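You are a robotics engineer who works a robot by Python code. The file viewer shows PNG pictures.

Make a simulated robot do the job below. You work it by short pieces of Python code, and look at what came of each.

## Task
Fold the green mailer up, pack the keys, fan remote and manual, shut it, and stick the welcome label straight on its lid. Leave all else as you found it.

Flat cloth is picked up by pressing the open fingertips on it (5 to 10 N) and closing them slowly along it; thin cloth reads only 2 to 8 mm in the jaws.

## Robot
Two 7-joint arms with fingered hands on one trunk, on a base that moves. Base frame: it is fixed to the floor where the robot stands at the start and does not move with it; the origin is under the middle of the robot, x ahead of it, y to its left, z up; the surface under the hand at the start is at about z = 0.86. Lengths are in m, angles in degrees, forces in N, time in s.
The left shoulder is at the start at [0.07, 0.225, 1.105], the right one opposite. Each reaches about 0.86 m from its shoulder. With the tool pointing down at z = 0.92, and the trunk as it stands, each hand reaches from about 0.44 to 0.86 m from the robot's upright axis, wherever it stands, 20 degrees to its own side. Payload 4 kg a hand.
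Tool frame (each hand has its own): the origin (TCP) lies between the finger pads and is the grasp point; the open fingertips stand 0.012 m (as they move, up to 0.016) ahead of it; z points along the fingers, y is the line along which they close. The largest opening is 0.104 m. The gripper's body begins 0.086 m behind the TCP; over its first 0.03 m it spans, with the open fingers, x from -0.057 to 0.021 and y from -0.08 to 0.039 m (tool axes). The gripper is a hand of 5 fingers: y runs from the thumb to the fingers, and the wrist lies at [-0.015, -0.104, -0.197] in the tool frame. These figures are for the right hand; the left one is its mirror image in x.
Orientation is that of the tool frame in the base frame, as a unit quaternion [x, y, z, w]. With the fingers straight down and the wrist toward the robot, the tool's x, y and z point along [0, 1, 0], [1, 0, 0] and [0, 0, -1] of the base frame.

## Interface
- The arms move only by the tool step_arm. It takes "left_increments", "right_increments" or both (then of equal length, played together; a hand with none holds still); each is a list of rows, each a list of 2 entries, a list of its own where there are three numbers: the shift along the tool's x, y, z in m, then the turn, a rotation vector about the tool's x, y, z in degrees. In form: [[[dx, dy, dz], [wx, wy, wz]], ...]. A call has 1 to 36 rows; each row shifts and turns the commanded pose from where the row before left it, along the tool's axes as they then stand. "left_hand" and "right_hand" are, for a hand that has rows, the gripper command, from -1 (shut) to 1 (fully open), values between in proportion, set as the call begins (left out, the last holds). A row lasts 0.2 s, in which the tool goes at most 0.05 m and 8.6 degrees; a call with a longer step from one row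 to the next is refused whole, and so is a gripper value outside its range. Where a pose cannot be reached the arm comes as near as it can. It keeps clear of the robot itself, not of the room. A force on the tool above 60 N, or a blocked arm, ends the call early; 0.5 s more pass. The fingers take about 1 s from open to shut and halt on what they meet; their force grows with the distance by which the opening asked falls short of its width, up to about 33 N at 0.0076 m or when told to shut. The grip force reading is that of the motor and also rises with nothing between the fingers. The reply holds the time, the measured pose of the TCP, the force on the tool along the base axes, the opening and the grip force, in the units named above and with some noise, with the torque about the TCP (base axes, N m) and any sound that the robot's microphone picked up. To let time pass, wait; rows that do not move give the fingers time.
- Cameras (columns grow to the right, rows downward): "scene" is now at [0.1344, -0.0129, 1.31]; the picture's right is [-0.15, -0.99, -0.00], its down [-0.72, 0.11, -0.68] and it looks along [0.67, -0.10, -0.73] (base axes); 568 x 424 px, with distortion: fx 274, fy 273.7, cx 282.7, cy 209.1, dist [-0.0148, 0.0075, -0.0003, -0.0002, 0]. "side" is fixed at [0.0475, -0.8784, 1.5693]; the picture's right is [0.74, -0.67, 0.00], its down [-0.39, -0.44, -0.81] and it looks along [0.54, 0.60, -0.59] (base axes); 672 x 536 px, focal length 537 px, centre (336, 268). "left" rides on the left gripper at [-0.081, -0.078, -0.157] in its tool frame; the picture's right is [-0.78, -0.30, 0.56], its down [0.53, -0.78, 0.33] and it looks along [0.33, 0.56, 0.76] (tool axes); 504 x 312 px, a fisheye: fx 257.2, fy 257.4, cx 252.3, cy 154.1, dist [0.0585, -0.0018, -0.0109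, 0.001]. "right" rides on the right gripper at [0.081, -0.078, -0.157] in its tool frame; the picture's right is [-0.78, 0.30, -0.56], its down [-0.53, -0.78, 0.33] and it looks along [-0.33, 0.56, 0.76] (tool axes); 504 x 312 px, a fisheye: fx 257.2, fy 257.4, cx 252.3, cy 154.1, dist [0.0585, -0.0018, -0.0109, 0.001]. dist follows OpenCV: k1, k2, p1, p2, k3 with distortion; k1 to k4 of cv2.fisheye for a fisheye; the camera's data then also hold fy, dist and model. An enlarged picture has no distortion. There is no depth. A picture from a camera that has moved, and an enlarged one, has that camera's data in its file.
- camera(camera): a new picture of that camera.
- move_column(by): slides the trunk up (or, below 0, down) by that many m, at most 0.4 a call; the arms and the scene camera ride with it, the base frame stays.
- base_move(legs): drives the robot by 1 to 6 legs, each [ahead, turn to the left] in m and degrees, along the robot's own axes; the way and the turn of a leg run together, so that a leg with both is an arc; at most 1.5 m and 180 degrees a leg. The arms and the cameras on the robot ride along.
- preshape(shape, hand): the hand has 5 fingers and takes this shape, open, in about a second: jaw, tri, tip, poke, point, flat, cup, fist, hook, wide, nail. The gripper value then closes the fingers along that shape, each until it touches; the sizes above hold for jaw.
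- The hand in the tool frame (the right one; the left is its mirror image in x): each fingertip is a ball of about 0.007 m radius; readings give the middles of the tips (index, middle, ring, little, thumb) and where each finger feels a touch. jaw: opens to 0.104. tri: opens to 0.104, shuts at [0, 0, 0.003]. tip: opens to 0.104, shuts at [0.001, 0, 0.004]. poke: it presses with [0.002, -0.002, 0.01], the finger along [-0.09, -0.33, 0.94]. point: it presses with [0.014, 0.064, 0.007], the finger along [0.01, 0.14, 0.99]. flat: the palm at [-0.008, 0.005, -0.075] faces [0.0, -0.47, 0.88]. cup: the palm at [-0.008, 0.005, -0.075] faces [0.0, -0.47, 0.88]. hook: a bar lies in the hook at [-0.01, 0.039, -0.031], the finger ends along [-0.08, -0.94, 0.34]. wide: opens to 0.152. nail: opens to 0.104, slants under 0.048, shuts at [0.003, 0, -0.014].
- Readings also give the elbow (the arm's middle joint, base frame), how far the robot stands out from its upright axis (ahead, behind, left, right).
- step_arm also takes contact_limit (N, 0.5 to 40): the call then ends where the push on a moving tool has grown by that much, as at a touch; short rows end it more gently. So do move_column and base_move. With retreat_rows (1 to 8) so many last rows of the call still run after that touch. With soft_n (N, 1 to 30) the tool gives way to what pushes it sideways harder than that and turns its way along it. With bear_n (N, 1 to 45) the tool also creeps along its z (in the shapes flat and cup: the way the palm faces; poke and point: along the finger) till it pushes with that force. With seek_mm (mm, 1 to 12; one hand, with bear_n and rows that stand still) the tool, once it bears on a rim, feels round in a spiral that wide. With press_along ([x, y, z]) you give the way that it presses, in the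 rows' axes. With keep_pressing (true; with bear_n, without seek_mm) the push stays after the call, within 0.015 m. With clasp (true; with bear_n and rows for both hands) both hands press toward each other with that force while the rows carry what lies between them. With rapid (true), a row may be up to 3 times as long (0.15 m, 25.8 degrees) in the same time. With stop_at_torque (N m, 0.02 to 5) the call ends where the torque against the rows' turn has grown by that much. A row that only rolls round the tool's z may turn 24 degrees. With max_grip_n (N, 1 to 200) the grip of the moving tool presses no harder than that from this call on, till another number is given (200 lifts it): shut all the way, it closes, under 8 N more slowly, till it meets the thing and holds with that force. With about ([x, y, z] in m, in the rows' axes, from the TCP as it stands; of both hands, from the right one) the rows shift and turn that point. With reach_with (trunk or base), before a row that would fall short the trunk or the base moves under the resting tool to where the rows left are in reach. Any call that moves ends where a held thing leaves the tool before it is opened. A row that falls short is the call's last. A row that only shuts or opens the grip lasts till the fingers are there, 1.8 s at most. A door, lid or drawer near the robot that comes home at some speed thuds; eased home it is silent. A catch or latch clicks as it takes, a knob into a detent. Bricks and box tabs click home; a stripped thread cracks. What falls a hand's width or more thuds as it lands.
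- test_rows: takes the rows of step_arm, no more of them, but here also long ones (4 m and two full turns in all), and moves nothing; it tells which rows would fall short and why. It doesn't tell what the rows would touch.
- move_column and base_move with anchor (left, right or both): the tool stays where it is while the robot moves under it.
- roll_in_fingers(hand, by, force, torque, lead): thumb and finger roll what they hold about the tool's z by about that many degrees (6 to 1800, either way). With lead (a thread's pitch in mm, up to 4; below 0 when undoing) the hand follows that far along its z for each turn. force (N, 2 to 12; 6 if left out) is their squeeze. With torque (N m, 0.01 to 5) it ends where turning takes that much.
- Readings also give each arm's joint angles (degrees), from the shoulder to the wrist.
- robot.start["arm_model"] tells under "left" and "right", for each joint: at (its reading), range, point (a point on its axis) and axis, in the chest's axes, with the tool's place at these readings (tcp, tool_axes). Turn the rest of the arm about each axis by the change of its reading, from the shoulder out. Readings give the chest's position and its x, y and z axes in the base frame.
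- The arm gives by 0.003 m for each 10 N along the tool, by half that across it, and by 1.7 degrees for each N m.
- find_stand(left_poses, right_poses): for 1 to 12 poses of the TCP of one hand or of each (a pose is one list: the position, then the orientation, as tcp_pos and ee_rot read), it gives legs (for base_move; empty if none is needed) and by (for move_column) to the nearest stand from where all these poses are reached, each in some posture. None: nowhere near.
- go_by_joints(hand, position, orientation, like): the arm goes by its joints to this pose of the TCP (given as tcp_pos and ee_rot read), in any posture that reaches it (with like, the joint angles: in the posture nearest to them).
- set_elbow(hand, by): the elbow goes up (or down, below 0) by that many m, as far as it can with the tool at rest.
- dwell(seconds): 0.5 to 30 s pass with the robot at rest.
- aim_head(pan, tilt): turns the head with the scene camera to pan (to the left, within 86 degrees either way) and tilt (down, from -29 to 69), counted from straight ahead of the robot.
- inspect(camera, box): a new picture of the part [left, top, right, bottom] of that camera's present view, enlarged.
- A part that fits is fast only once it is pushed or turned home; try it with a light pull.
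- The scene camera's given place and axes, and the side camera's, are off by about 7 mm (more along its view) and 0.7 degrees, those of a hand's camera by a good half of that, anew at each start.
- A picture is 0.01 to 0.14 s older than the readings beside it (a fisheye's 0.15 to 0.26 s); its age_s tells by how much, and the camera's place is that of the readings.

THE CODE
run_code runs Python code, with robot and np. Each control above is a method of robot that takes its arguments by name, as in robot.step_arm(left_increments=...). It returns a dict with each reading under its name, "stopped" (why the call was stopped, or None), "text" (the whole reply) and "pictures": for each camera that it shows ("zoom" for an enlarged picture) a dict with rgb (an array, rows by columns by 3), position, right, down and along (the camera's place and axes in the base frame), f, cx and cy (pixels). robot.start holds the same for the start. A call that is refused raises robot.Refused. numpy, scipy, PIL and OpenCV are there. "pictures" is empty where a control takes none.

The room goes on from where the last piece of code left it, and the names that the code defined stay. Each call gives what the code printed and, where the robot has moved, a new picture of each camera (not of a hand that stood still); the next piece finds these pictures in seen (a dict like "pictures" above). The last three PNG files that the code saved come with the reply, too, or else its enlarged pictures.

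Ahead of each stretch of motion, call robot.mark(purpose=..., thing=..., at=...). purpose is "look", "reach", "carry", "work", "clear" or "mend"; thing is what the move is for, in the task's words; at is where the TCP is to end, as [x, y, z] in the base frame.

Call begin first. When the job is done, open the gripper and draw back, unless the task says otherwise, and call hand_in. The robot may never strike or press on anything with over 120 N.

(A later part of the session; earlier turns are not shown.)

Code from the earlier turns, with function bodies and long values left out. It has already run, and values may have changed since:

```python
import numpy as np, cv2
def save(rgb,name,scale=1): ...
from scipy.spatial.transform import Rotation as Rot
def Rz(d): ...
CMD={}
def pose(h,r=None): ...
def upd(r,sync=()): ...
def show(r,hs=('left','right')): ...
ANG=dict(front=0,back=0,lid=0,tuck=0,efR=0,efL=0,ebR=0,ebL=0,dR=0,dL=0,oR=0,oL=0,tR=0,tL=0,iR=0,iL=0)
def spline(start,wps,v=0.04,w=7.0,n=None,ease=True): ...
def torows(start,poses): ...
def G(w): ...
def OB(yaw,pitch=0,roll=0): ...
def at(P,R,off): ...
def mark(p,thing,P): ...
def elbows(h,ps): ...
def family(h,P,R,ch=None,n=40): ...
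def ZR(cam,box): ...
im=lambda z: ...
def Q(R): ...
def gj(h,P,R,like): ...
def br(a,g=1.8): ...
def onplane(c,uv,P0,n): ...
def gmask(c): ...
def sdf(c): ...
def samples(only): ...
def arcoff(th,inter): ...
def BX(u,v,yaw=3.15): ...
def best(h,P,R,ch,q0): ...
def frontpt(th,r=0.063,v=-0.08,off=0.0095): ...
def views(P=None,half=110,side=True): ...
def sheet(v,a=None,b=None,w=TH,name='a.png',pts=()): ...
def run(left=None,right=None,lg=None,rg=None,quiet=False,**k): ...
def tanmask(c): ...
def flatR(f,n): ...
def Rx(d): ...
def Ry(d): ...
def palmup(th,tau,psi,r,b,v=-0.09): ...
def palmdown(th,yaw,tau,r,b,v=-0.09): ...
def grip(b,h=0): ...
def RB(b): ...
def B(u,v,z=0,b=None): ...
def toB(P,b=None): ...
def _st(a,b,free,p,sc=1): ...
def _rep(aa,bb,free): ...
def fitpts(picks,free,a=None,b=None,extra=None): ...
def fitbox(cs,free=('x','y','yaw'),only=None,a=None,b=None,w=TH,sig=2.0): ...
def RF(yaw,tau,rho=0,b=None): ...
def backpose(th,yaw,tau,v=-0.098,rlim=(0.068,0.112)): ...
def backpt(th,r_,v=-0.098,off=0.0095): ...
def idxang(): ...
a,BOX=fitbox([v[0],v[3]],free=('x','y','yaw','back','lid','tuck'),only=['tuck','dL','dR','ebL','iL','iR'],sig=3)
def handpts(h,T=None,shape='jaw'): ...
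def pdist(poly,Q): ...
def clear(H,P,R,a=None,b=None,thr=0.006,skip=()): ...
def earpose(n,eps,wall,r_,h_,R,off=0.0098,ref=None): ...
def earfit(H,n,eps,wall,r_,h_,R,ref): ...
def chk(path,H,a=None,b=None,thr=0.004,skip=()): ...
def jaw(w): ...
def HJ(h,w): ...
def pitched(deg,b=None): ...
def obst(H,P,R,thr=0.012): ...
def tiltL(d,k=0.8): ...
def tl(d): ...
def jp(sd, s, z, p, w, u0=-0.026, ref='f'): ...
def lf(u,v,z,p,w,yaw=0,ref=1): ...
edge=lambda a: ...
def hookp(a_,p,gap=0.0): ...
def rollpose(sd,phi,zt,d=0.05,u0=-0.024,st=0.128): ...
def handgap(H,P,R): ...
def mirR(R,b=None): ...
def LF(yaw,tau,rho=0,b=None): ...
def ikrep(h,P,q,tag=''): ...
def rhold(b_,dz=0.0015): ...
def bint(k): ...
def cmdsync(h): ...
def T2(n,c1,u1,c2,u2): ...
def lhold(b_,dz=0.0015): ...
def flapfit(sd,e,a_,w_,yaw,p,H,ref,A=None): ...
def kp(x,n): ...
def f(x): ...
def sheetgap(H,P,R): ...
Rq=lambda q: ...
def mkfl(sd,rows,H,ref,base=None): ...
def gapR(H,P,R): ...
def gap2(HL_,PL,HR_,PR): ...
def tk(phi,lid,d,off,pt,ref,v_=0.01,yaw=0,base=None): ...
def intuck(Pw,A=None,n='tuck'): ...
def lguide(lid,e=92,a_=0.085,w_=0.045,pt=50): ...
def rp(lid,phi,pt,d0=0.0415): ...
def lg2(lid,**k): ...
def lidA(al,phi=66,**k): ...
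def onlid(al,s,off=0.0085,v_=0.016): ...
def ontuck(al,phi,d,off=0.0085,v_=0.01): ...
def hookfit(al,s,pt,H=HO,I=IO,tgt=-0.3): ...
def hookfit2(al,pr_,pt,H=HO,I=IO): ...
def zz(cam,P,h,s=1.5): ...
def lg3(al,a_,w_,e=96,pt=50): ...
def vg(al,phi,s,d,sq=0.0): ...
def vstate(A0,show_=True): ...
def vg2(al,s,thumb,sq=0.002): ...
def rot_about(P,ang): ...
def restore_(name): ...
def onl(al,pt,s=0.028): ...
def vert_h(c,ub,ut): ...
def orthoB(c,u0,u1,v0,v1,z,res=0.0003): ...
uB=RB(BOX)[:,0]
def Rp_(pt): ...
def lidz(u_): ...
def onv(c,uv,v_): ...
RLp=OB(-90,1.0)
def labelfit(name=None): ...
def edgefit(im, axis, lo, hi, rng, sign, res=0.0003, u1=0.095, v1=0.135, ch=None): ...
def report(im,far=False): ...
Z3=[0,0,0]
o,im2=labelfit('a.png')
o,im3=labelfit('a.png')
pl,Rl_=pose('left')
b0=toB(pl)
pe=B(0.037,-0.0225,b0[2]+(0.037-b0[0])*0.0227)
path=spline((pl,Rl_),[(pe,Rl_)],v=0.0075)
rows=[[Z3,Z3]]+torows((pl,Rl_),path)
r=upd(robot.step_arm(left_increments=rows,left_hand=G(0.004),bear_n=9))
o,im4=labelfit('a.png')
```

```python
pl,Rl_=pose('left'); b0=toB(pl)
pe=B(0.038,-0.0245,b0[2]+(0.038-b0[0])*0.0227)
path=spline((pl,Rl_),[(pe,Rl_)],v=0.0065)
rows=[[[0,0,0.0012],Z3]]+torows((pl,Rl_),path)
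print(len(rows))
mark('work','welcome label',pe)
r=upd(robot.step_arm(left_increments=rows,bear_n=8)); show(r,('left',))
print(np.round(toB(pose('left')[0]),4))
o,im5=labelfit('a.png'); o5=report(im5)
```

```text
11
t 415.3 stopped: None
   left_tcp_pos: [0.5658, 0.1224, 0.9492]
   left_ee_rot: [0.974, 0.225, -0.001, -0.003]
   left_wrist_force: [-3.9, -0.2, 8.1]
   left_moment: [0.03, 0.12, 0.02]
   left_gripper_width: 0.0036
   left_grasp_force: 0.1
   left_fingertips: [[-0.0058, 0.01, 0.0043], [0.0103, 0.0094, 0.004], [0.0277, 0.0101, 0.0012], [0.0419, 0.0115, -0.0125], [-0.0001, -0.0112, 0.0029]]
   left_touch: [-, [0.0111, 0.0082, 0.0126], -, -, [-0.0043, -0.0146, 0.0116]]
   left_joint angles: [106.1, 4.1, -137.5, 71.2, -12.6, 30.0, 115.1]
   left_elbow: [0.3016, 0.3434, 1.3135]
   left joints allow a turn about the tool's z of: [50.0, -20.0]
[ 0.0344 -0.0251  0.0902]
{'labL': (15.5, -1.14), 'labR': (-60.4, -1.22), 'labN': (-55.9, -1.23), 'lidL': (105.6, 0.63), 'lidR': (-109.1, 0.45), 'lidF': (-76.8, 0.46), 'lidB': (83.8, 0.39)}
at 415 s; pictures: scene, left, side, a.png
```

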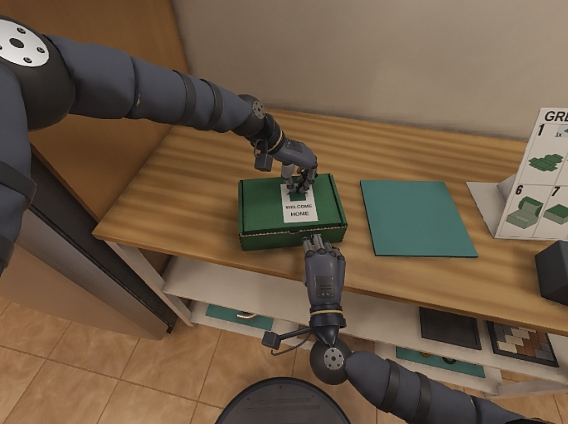

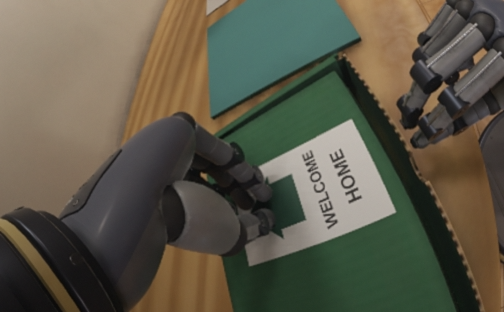

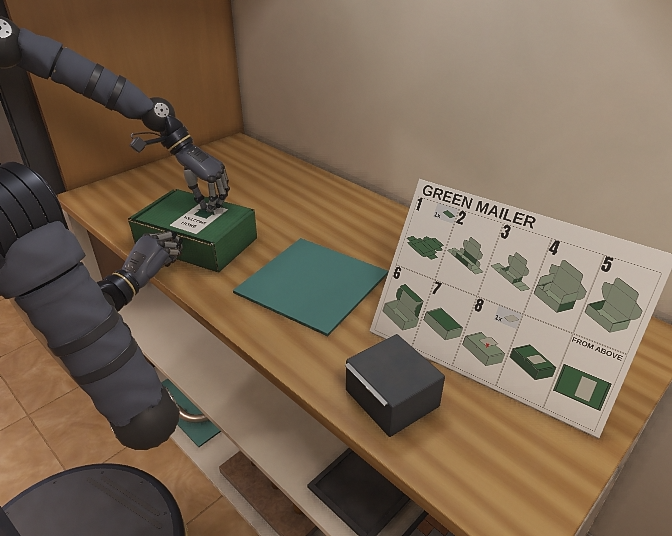

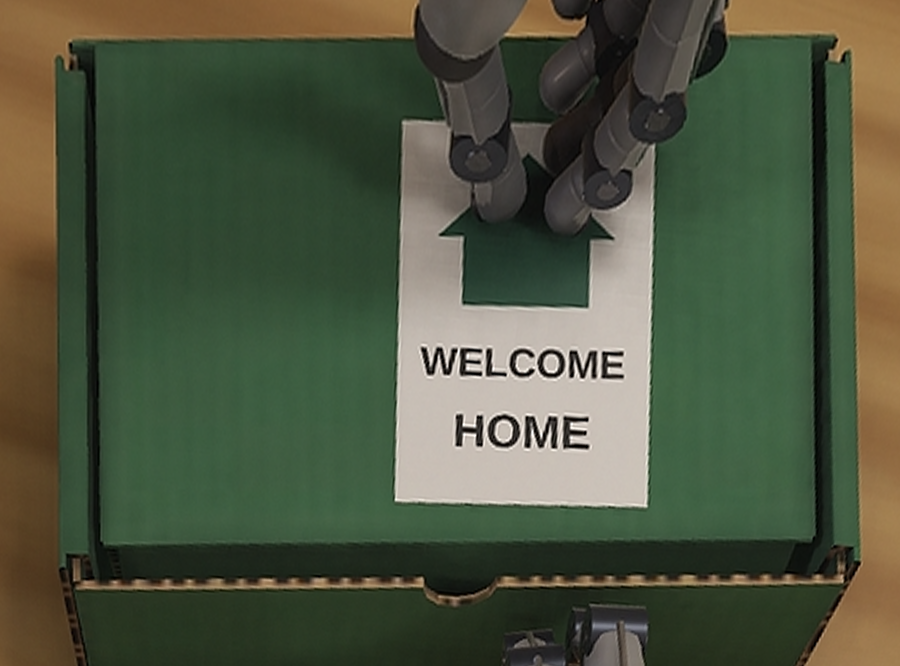

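```python
pl,Rl_=pose('left'); b0=toB(pl)
pe=B(b0[0]-0.022,b0[1],b0[2]-0.0005)
path=spline((pl,Rl_),[(pe,Rl_)],v=0.0045)
rows=torows((pl,Rl_),path)+[[Z3,Z3]]
print(len(rows))
mark('mend','green mailer',pe)
r=upd(robot.step_arm(left_increments=rows,bear_n=9,keep_pressing=True)); show(r)
print(np.round(toB(pose('left')[0]),4))
o,im6=labelfit('a.png'); o6=report(im6)
save(zz('side',B(0,-0.05,0.04),55),'b.png')
```

```text
8
t 417.4 stopped: None
   left_tcp_pos: [0.5503, 0.1168, 0.9473]
   left_ee_rot: [0.974, 0.225, 0.004, -0.001]
   left_wrist_force: [2.4, 0.5, 8.8]
   left_still pressing with: 9
   left_moment: [-0.02, -0.05, 0.04]
   left_gripper_width: 0.0038
   left_grasp_force: 0.1
   left_fingertips: [[-0.0068, 0.0073, 0.0036], [0.0113, 0.0094, 0.0036], [0.0277, 0.0101, 0.0012], [0.0419, 0.0115, -0.0125], [0.0002, -0.0095, 0.0025]]
   left_touch: [[-0.0095, 0.0095, 0.012], [0.0108, 0.0059, 0.0126], -, -, [-0.0025, -0.012, 0.0114]]
   left_joint angles: [108.2, 4.8, -138.2, 77.2, -12.8, 25.4, 116.1]
   left_elbow: [0.298, 0.3469, 1.325]
   right_tcp_pos: [0.439, 0.0655, 0.9089]
   right_ee_rot: [0.521, 0.692, 0.418, 0.274]
   right_wrist_force: [1.0, 0.8, -0.2]
   right_moment: [-0.01, -0.02, 0.01]
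   right_gripper_width: 0.0139
   right_grasp_force: 0.2
   right_fingertips: [[0.0092, 0.0139, 0.0038], [-0.0083, 0.0139, 0.0042], [-0.0254, -0.0067, -0.0562], [-0.035, -0.0084, -0.0623], [0.0006, -0.0145, 0.0032]]
   right_joint angles: [0.0, 28.3, -61.8, 115.4, 95.5, 64.9, -83.5]
   right_elbow: [0.1858, -0.3228, 0.9377]
   left joints allow a turn about the tool's z of: [70.0, -20.0]
[ 0.0179 -0.0247  0.0883]
{'labL': (15.7, -1.14), 'labR': (-60.2, -1.19), 'labN': (-55.8, -1.26), 'lidL': (105.7, 0.62), 'lidR': (-108.9, 0.45), 'lidF': (-76.7, 0.47), 'lidB': (80.7, 0.99)}
at 417 s; pictures: scene, left, side, a.png, b.png
```

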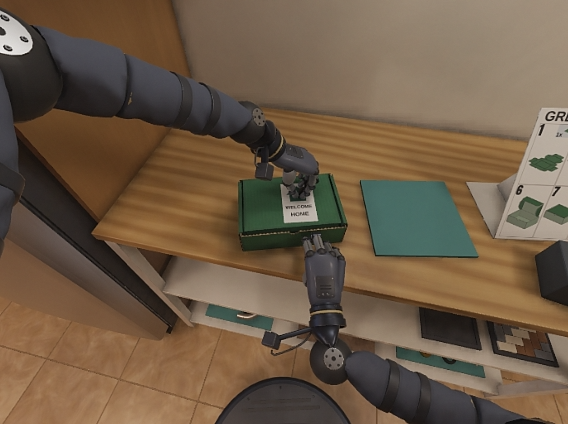

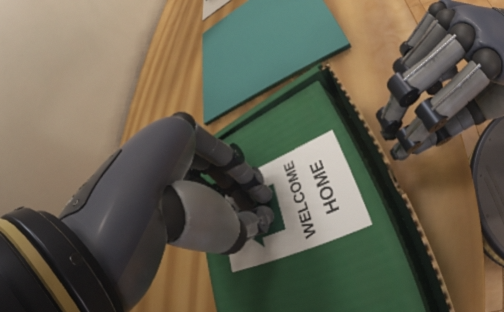

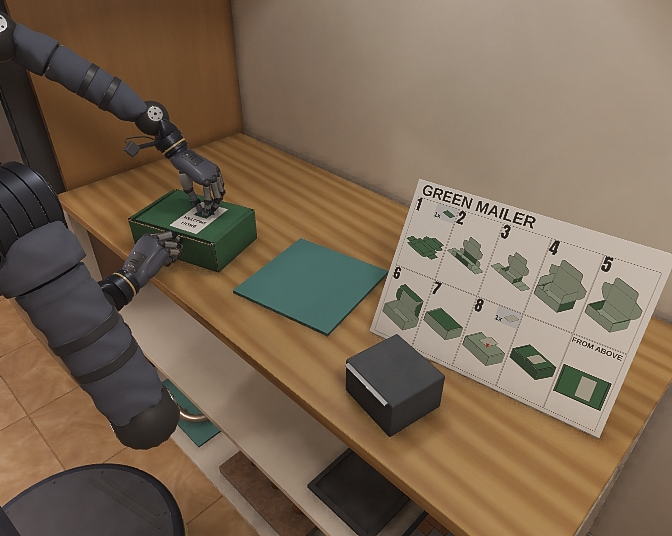

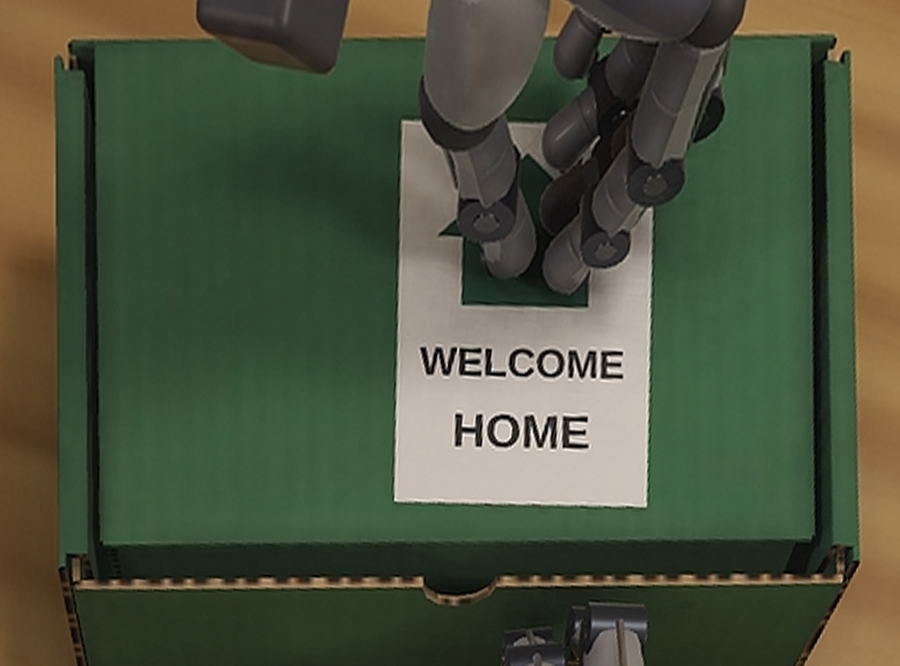

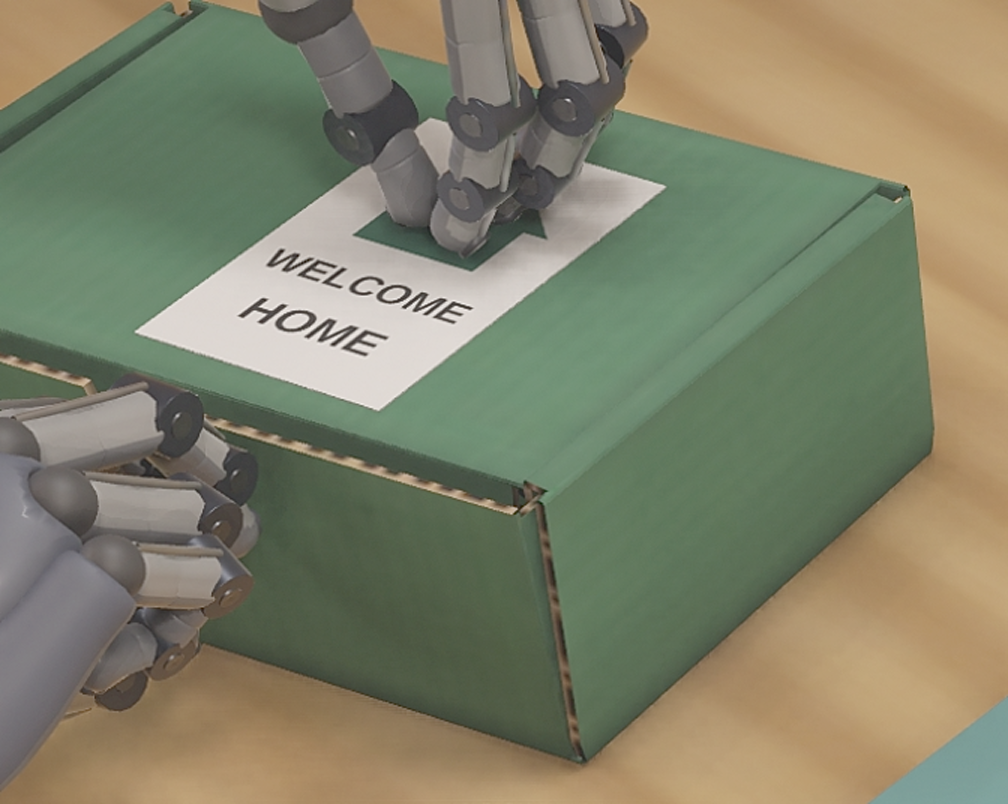

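```python
cmdsync('left')
pl,Rl_=pose('left'); pc,Rc=CMD['left']; print(np.round(toB(pc),4))
Rl=OB(-88,0)
wp=[(B(0.022,-0.025,0.102),Rl_),(B(0.06,-0.026,0.106),Rl),(B(0.098,-0.027,0.100),Rl),(B(0.108,-0.027,0.085),Rl),(B(0.108,-0.027,0.068),Rl)]
path=spline((pc,Rc),wp,v=0.018)
push=[(B(0.076,-0.027,0.068),Rl)]
print(len(path)); print(robot.test_rows(left_increments=torows((pc,Rc),path+push))['text'])
A2=dict(ANG); A2['back']=82.5; A2['lid']=ANG['lid']+5.7
HLn=HJ('left',0.004)
chk(path,HLn,A2,thr=0.006)
for u_ in(0.102,0.099,0.096): print(u_,clear(HLn,B(u_,-0.027,0.068),Rl,A2,thr=0.006))
sheet(views(B(0,0,0.06),80),A2)
```

```text
left cmd-meas mm [-3.  -1.4 -4.7] deg [0.5 0.3 0.1]
[ 0.0146 -0.0249  0.0836]
10
every row is in reach
left fingertips at the last pose, as now bent (base frame): [[0.603, 0.126, 0.923], [0.619, 0.132, 0.923], [0.635, 0.137, 0.926], [0.649, 0.141, 0.939], [0.602, 0.144, 0.924]]
0 [ 0.016 -0.025  0.09 ] {'lid': ('mid', 0.8)}
8 [ 0.108 -0.027  0.074] {'back': ('idx', 5.7)}
9 [ 0.108 -0.027  0.068] {'back': ('idx', 5.3)}
0.102 {'back': ('idx', -0.6), 'lid': ('idx', 0.7)}
0.099 {'back': ('idx', -3.5), 'lid': ('idx', -2.3)}
0.096 {'back': ('idx', -6.0), 'lid': ('idx', -5.3)}
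at 417 s; pictures: scene, side, a.png
```

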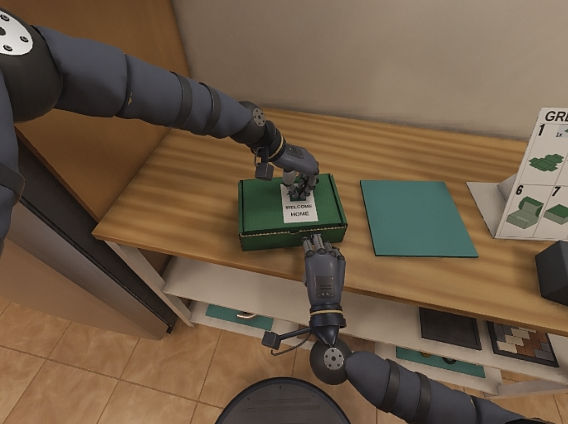

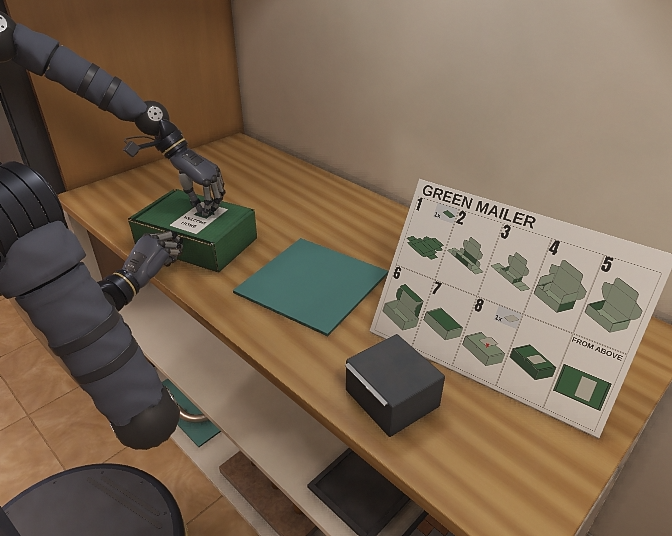

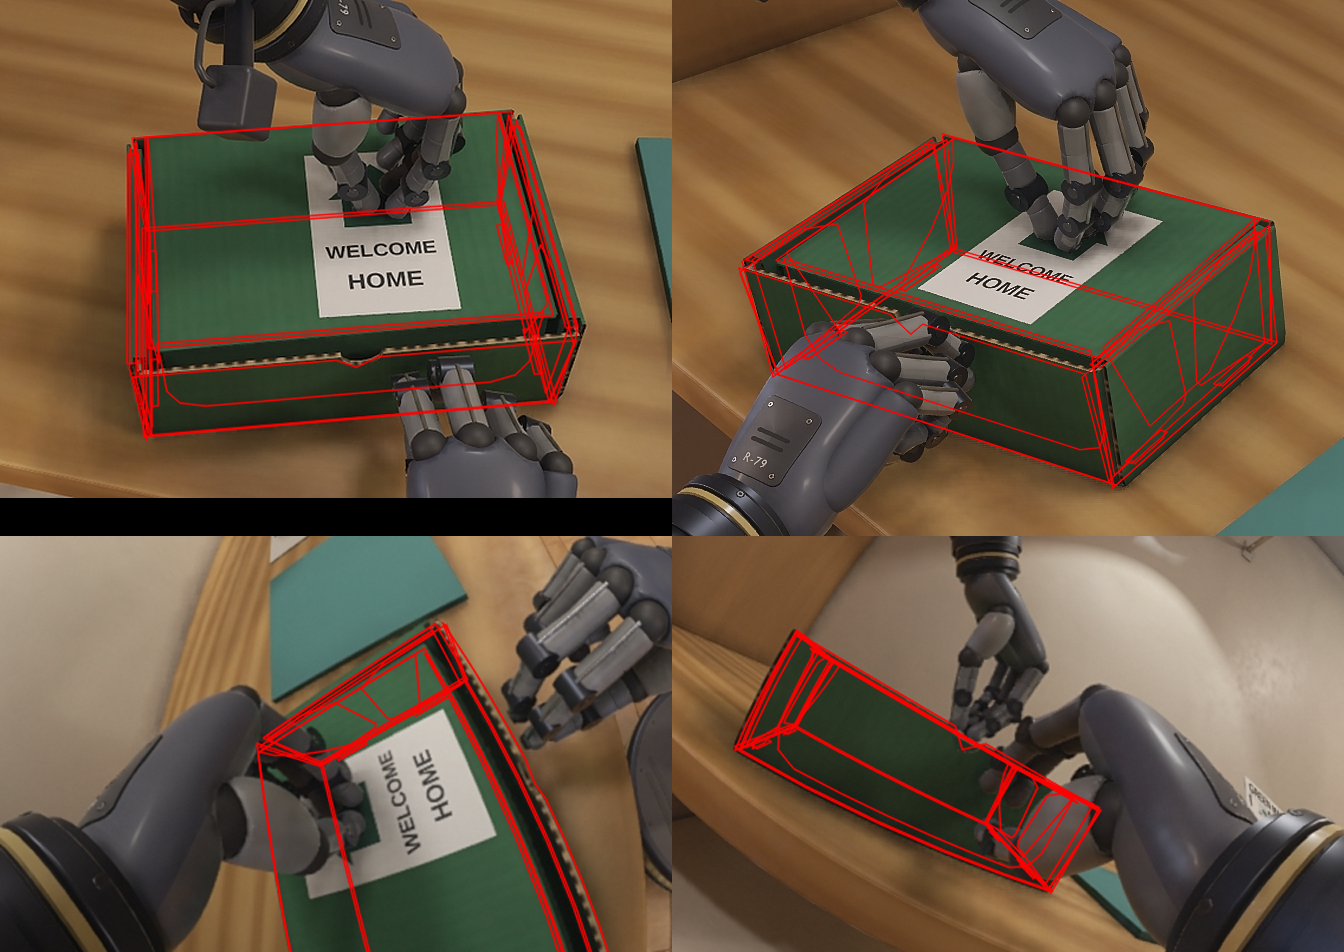

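```python
wp=[(B(0.021,-0.025,0.102),Rl_),(B(0.06,-0.026,0.106),Rl),(B(0.100,-0.027,0.101),Rl),(B(0.110,-0.027,0.086),Rl),(B(0.108,-0.027,0.068),Rl)]
path=spline((pc,Rc),wp,v=0.018)
mark('mend','green mailer',path[-1][0])
r=run(left=path)
o,im7=labelfit('a.png'); o7=report(im7)
save(zz('side',B(0,-0.03,0.05),60),'b.png')
```

```text
left err mm [ 0.7 -1.6 -1.6] deg 0.7 box [ 0.108  -0.0288  0.0664]
t 419.9 stopped: None
   left_tcp_pos: [0.6358, 0.1456, 0.9254]
   left_ee_rot: [0.98, 0.198, -0.004, 0.003]
   left_wrist_force: [-0.7, 0.1, 0.0]
   left_moment: [-0.02, 0.01, 0.0]
   left_gripper_width: 0.0046
   left_grasp_force: 0.1
   left_fingertips: [[-0.0056, 0.0091, 0.0038], [0.0113, 0.0094, 0.0036], [0.0277, 0.0101, 0.0012], [0.0419, 0.0115, -0.0125], [0.0005, -0.0104, 0.0032]]
   left_joint angles: [87.8, -1.1, -119.6, 35.7, -29.6, 52.8, 110.8]
   left_elbow: [0.3192, 0.3113, 1.2133]
   left joints allow a turn about the tool's z of: [10.0, -40.0]
{'labL': (15.6, -1.13), 'labR': (-60.3, -1.2), 'labN': (-55.8, -1.2), 'lidL': (105.6, 0.63), 'lidR': (-109.0, 0.46), 'lidF': (-76.7, 0.47), 'lidB': (84.0, 0.44)}
at 420 s; pictures: scene, left, side, a.png, b.png
```

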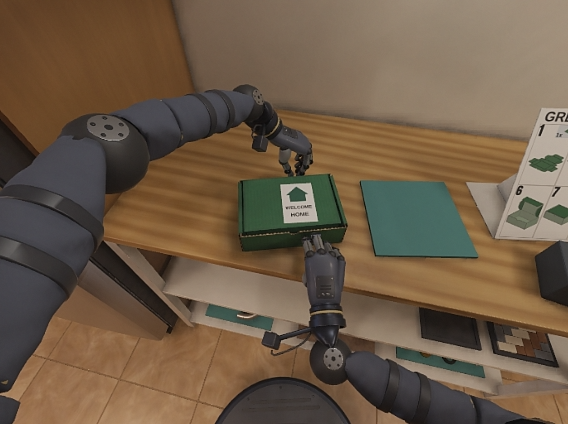

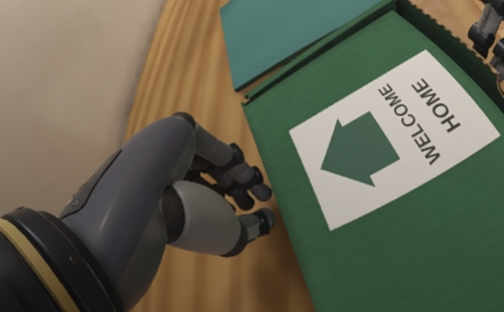

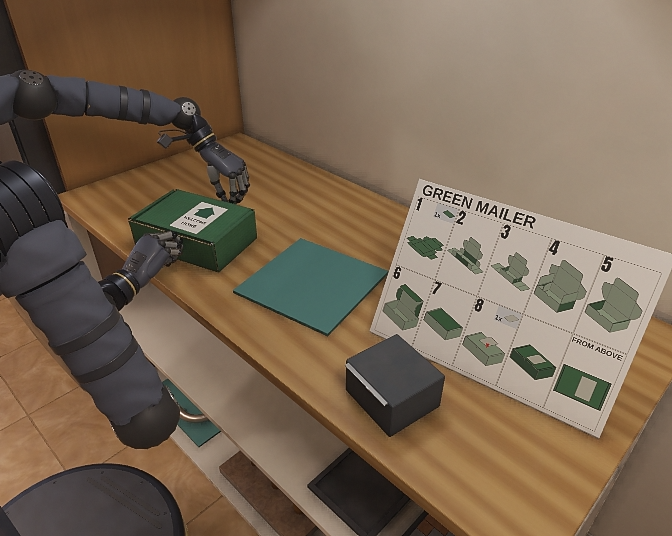

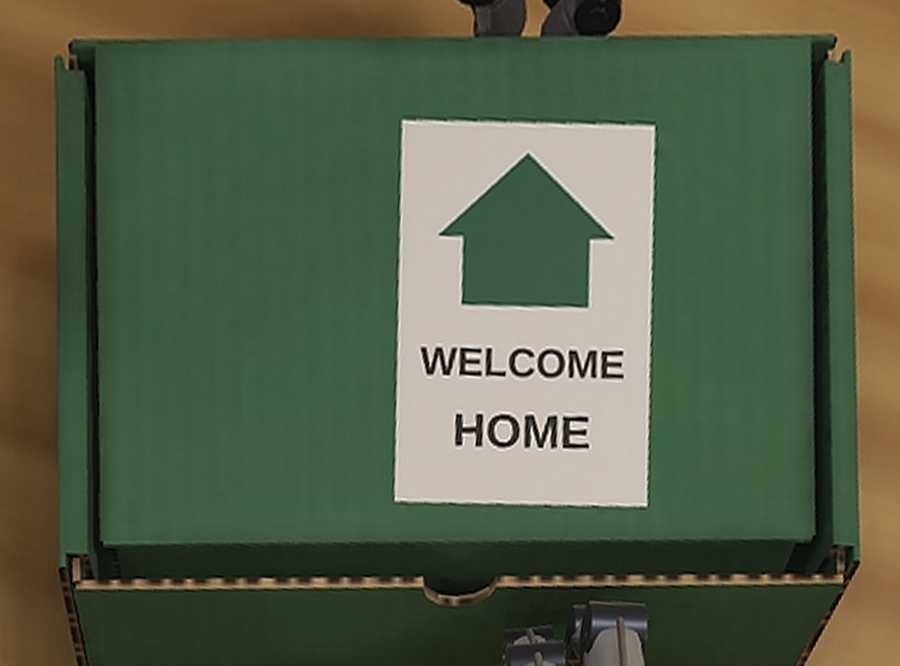

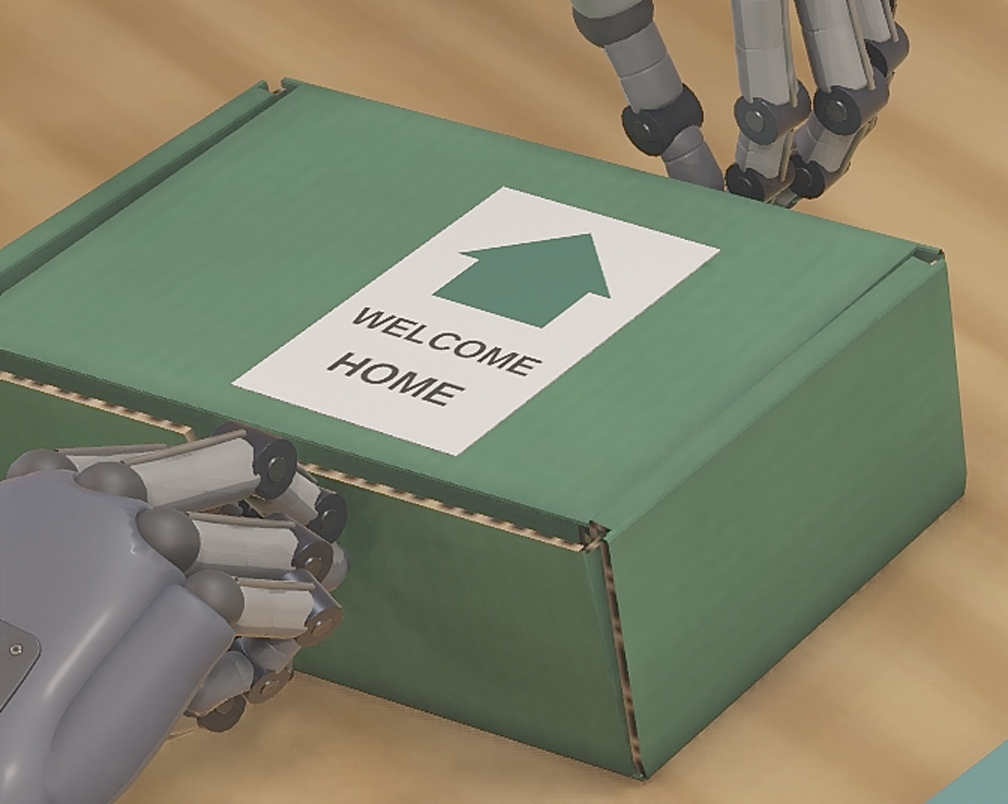

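```python
cmdsync('right')
pL,RL_=CMD['left']; pR,RR_=CMD['right']
n=12
pathL=[(pL-uB*0.024*(i+1)/n,RL_) for i in range(n)]
pathR=[(pR+uB*0.015*(i+1)/n,RR_) for i in range(n)]
mark('mend','green mailer',pathL[-1][0])
r=run(left=pathL,right=pathR,contact_limit=9)
o,im8=labelfit('a.png'); o8=report(im8)
save(zz('side',B(0,-0.03,0.05),60),'b.png')
```

```text
right cmd-meas mm [-0.5 -0.6 -0.4] deg [-0.2  0.2  0.4]
left err mm [6.5 5.6 1.9] deg 0.4 box [ 0.0921 -0.0241  0.0699]
right err mm [-3.4 -1.4 -0.1] deg 0.4 box [-0.0933 -0.0329  0.0492]
t 422.9 stopped: stopped in row 12 (right hand): the force on the tool changed by as much as was asked; the commanded pose now lies on the row's line, as far along as the tool got
   left_tcp_pos: [0.6193, 0.1442, 0.9289]
   left_ee_rot: [0.979, 0.202, 0.0, 0.003]
   left_wrist_force: [2.4, 0.0, -0.9]
   left_moment: [-0.02, 0.04, 0.09]
   left_gripper_width: 0.0053
   left_grasp_force: 0.0
   left_fingertips: [[-0.0067, 0.0091, 0.0049], [0.0113, 0.0094, 0.0036], [0.0277, 0.0101, 0.0012], [0.0419, 0.0115, -0.0125], [0.0005, -0.0104, 0.0032]]
   left_touch: [[-0.0135, 0.0183, -0.0092], -, -, -, -]
   left_joint angles: [90.9, 3.1, -121.0, 47.1, -30.8, 46.4, 114.6]
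   left_elbow: [0.3135, 0.3364, 1.2304]
   right_tcp_pos: [0.4496, 0.069, 0.9082]
   right_ee_rot: [0.521, 0.693, 0.417, 0.272]
   right_wrist_force: [-2.7, -1.1, 0.4]
   right_moment: [-0.02, 0.0, 0.02]
   right_gripper_width: 0.0143
   right_grasp_force: 0.0
   right_fingertips: [[0.0078, 0.0128, 0.0034], [-0.0083, 0.0139, 0.0042], [-0.0254, -0.0067, -0.0562], [-0.035, -0.0084, -0.0623], [0.0006, -0.0145, 0.0032]]
   right_touch: [[0.005, 0.0136, 0.012], -, -, -, -]
   right_joint angles: [0.9, 27.6, -61.2, 114.2, 96.3, 64.1, -83.4]
   right_elbow: [0.1884, -0.3182, 0.9384]
   left joints allow a turn about the tool's z of: [20.0, -30.0]
   right joints allow a turn about the tool's z of: [90.0, -100.0]
   stopped in row 12 (right hand): the force on the tool changed by as much as was asked; the commanded pose now lies on the row's line, as far along as the tool got
{'labL': (16.8, -1.26), 'labR': (-59.2, -1.31), 'labN': (-64.3, -1.32), 'lidL': (107.2, 0.53), 'lidR': (-107.7, 0.33), 'lidF': (-77.3, 0.34), 'lidB': (75.5, 0.3)}
at 423 s; pictures: scene, right, left, side, a.png, b.png
```

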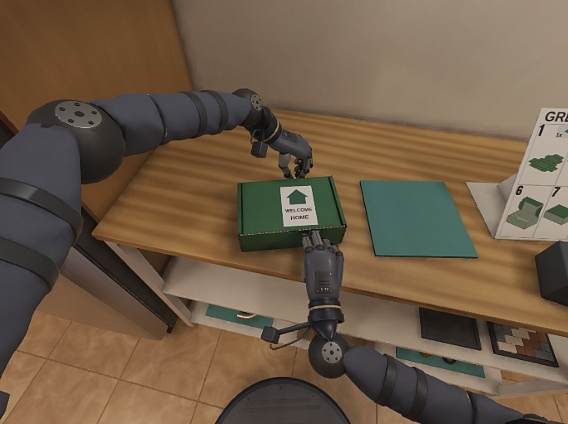

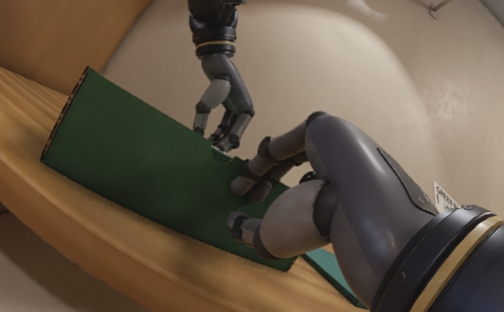

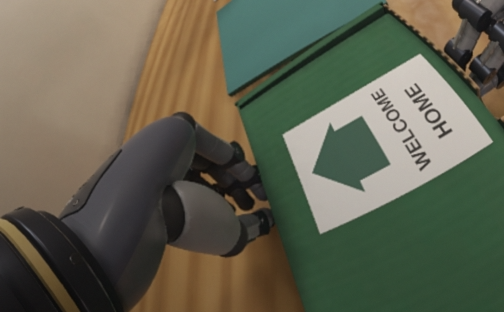

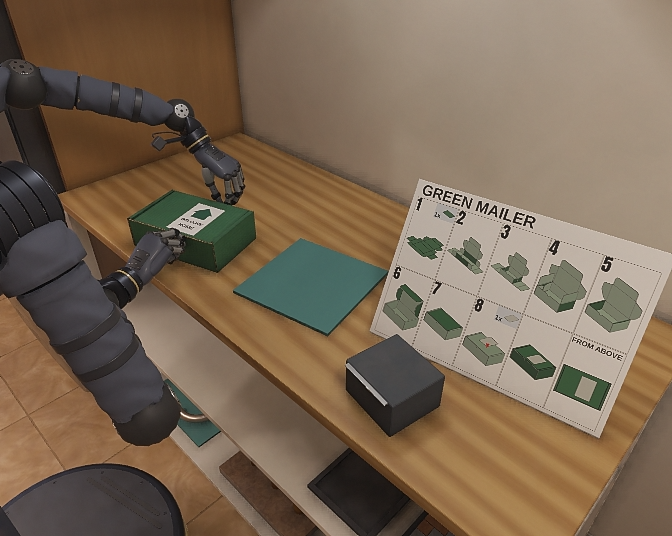

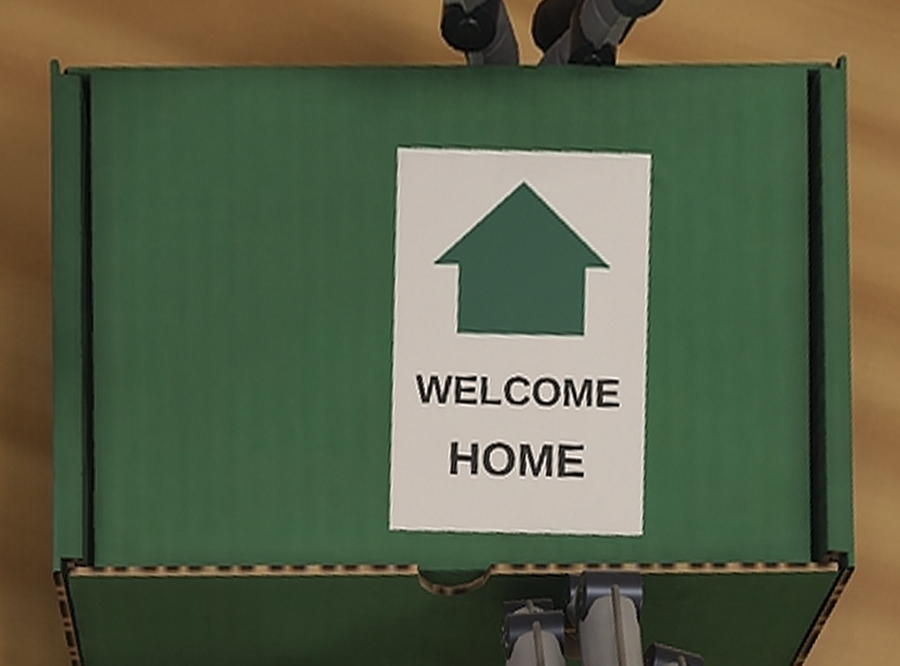

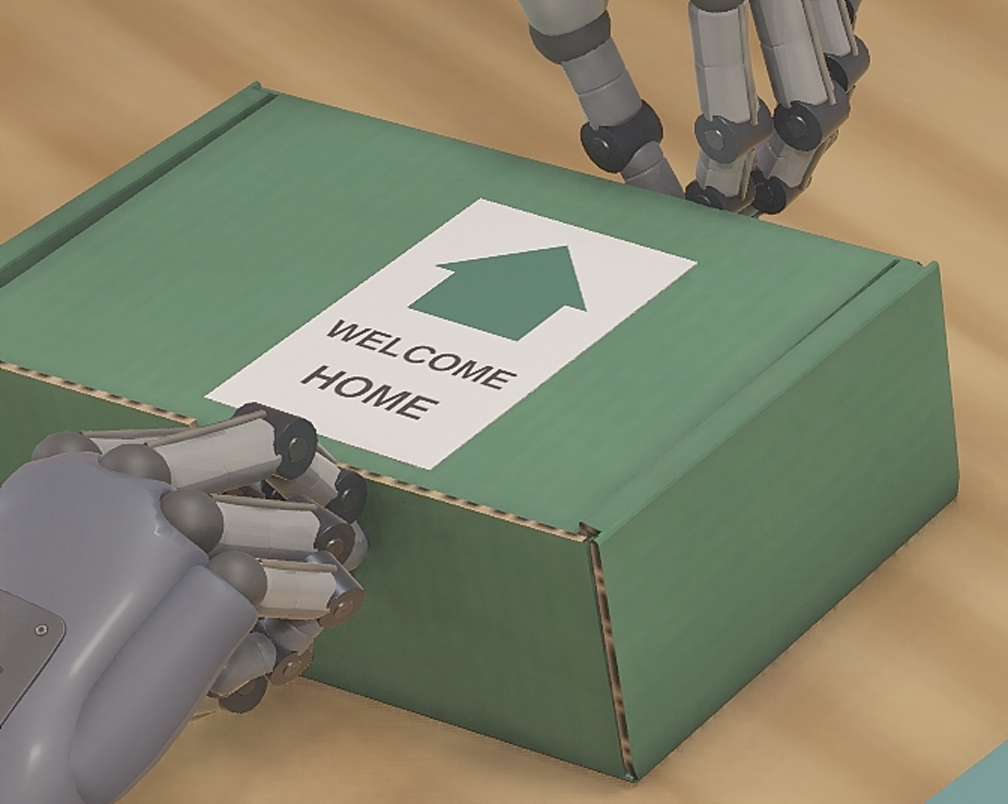

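```python
cmdsync('left'); cmdsync('right')
pL,RL_=CMD['left']; pR,RR_=CMD['right']
L1=(B(0.108,-0.024,0.082),RL_); R1=(B(-0.122,-0.036,0.062),RR_)
pa=spline((pL,RL_),[(B(0.102,-0.024,0.072),RL_),L1],n=3,ease=False); pb=spline((pR,RR_),[(B(-0.108,-0.034,0.053),RR_),R1],n=3,ease=False)
Lw=[(B(0.106,-0.015,0.135),OB(-86,2)),(np.array([0.585,0.24,1.06]),OB(-78,10)),(np.array([0.53,0.33,1.08]),OB(-70,18))]
Rw=[(B(-0.135,-0.07,0.105),RR_),(np.array([0.462,-0.07,0.995]),Rp_(58)),(np.array([0.50,-0.19,1.01]),Rp_(55))]
qa=spline(L1,Lw,v=0.03); qb=spline(R1,Rw,v=0.03); n=max(len(qa),len(qb)); qa=spline(L1,Lw,n=n); qb=spline(R1,Rw,n=n)
print(n)
print(robot.test_rows(left_increments=torows((pL,RL_),pa+qa),right_increments=torows((pR,RR_),pb+qb))['text'])
A3=dict(ANG); A3['front']=88.5
print('L'); chk(qa,HJ('left',0.104),A3,thr=0.008)
print('R'); chk(qb,HJ('right',0.104),A3,thr=0.008)
sh=np.array([0.134,-0.193,1.234]); print([round(float(np.linalg.norm(p+R_@np.array([-0.015,-0.104,-0.197])-sh)),3) for p,R_ in qb])
```

```text
left cmd-meas mm [-0.4 -3.4 -1.6] deg [ 0.6  1.  -0.2]
right cmd-meas mm [-1.1 -0.4  0. ] deg [-0.4  0.1 -0.2]
12
every row is in reach
left fingertips at the last pose, as now bent (base frame): [[0.53, 0.32, 1.075], [0.544, 0.332, 1.075], [0.556, 0.343, 1.078], [0.565, 0.354, 1.091], [0.523, 0.339, 1.07]]
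right fingertips at the last pose, as now bent (base frame): [[0.508, -0.179, 1.017], [0.514, -0.195, 1.017], [0.461, -0.231, 1.033], [0.46, -0.243, 1.036], [0.494, -0.191, 0.994]]
L
R
[0.345, 0.322, 0.3, 0.281, 0.268, 0.26, 0.255, 0.252, 0.253, 0.257, 0.263, 0.267]
at 423 s; pictures: scene, side
```

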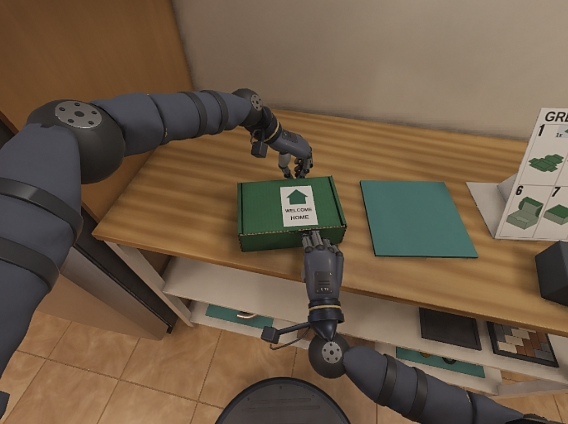

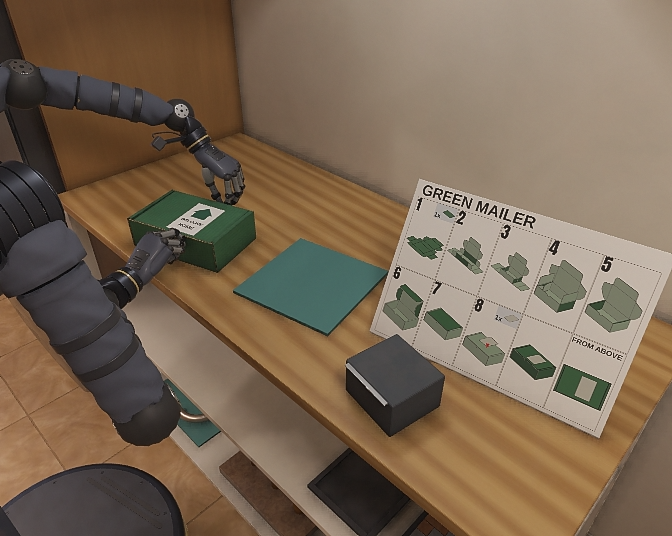

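```python
mark('clear','green mailer',L1[0])
r=run(left=pa,right=pb)
o,im9=labelfit('a.png'); o9=report(im9)
save(zz('side',B(0,-0.03,0.05),60),'b.png')
Rw=[(B(-0.130,-0.075,0.095),RR_),(np.array([0.476,-0.07,0.972]),Rp_(58)),(np.array([0.515,-0.19,0.99]),Rp_(55))]
qb=spline(CMD['right'],Rw,n=12); qa=spline(CMD['left'],Lw,n=12)
print('R'); chk(qb,HJ('right',0.104),A3,thr=0.012)
print([round(float(np.linalg.norm(p+R_@np.array([-0.015,-0.104,-0.197])-sh)),3) for p,R_ in qb])
```

```text
left err mm [ 1.4  0.6 -0.3] deg 1.0 box [ 0.1095 -0.024   0.0817]
right err mm [0.3 0.5 0.9] deg 0.5 box [-0.1216 -0.0357  0.0629]
t 424.6 stopped: None
   left_tcp_pos: [0.6354, 0.1506, 0.9407]
   left_ee_rot: [0.98, 0.197, -0.004, 0.003]
   left_wrist_force: [-0.3, 0.1, 0.4]
   left_moment: [0.02, -0.02, 0.01]
   left_gripper_width: 0.0054
   left_grasp_force: 0.1
   left_fingertips: [[-0.0059, 0.0095, 0.0035], [0.0113, 0.0094, 0.0036], [0.0277, 0.0101, 0.0012], [0.0419, 0.0115, -0.0125], [0.0005, -0.0104, 0.0032]]
   left_joint angles: [89.8, 0.5, -119.5, 38.5, -29.9, 52.7, 112.1]
   left_elbow: [0.3187, 0.3215, 1.2251]
   right_tcp_pos: [0.4242, 0.0562, 0.9219]
   right_ee_rot: [0.521, 0.693, 0.418, 0.273]
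   right_wrist_force: [0.4, 0.2, -0.2]
   right_moment: [0.0, 0.0, 0.01]
   right_gripper_width: 0.0134
   right_grasp_force: 0.0
   right_fingertips: [[0.0093, 0.0127, 0.0039], [-0.0083, 0.0139, 0.0042], [-0.0254, -0.0067, -0.0562], [-0.035, -0.0084, -0.0623], [0.0006, -0.0145, 0.0032]]
   right_joint angles: [-2.5, 29.6, -62.0, 119.4, 94.5, 65.7, -85.4]
   right_elbow: [0.1742, -0.3337, 0.9409]
   left joints allow a turn about the tool's z of: [10.0, -40.0]
   right joints allow a turn about the tool's z of: [90.0, -90.0]
{'labL': (17.0, -1.33), 'labR': (-59.0, -1.37), 'labN': (-64.2, -1.39), 'lidL': (107.4, 0.49), 'lidR': (-107.4, 0.27), 'lidF': (-77.1, 0.28), 'lidB': (75.7, 0.23)}
R
0 [-0.124 -0.043  0.069] {'table': ('th', 8.8)}
[0.346, 0.325, 0.308, 0.296, 0.289, 0.285, 0.282, 0.28, 0.281, 0.284, 0.288, 0.291]
at 425 s; pictures: scene, right, left, side, a.png, b.png
```

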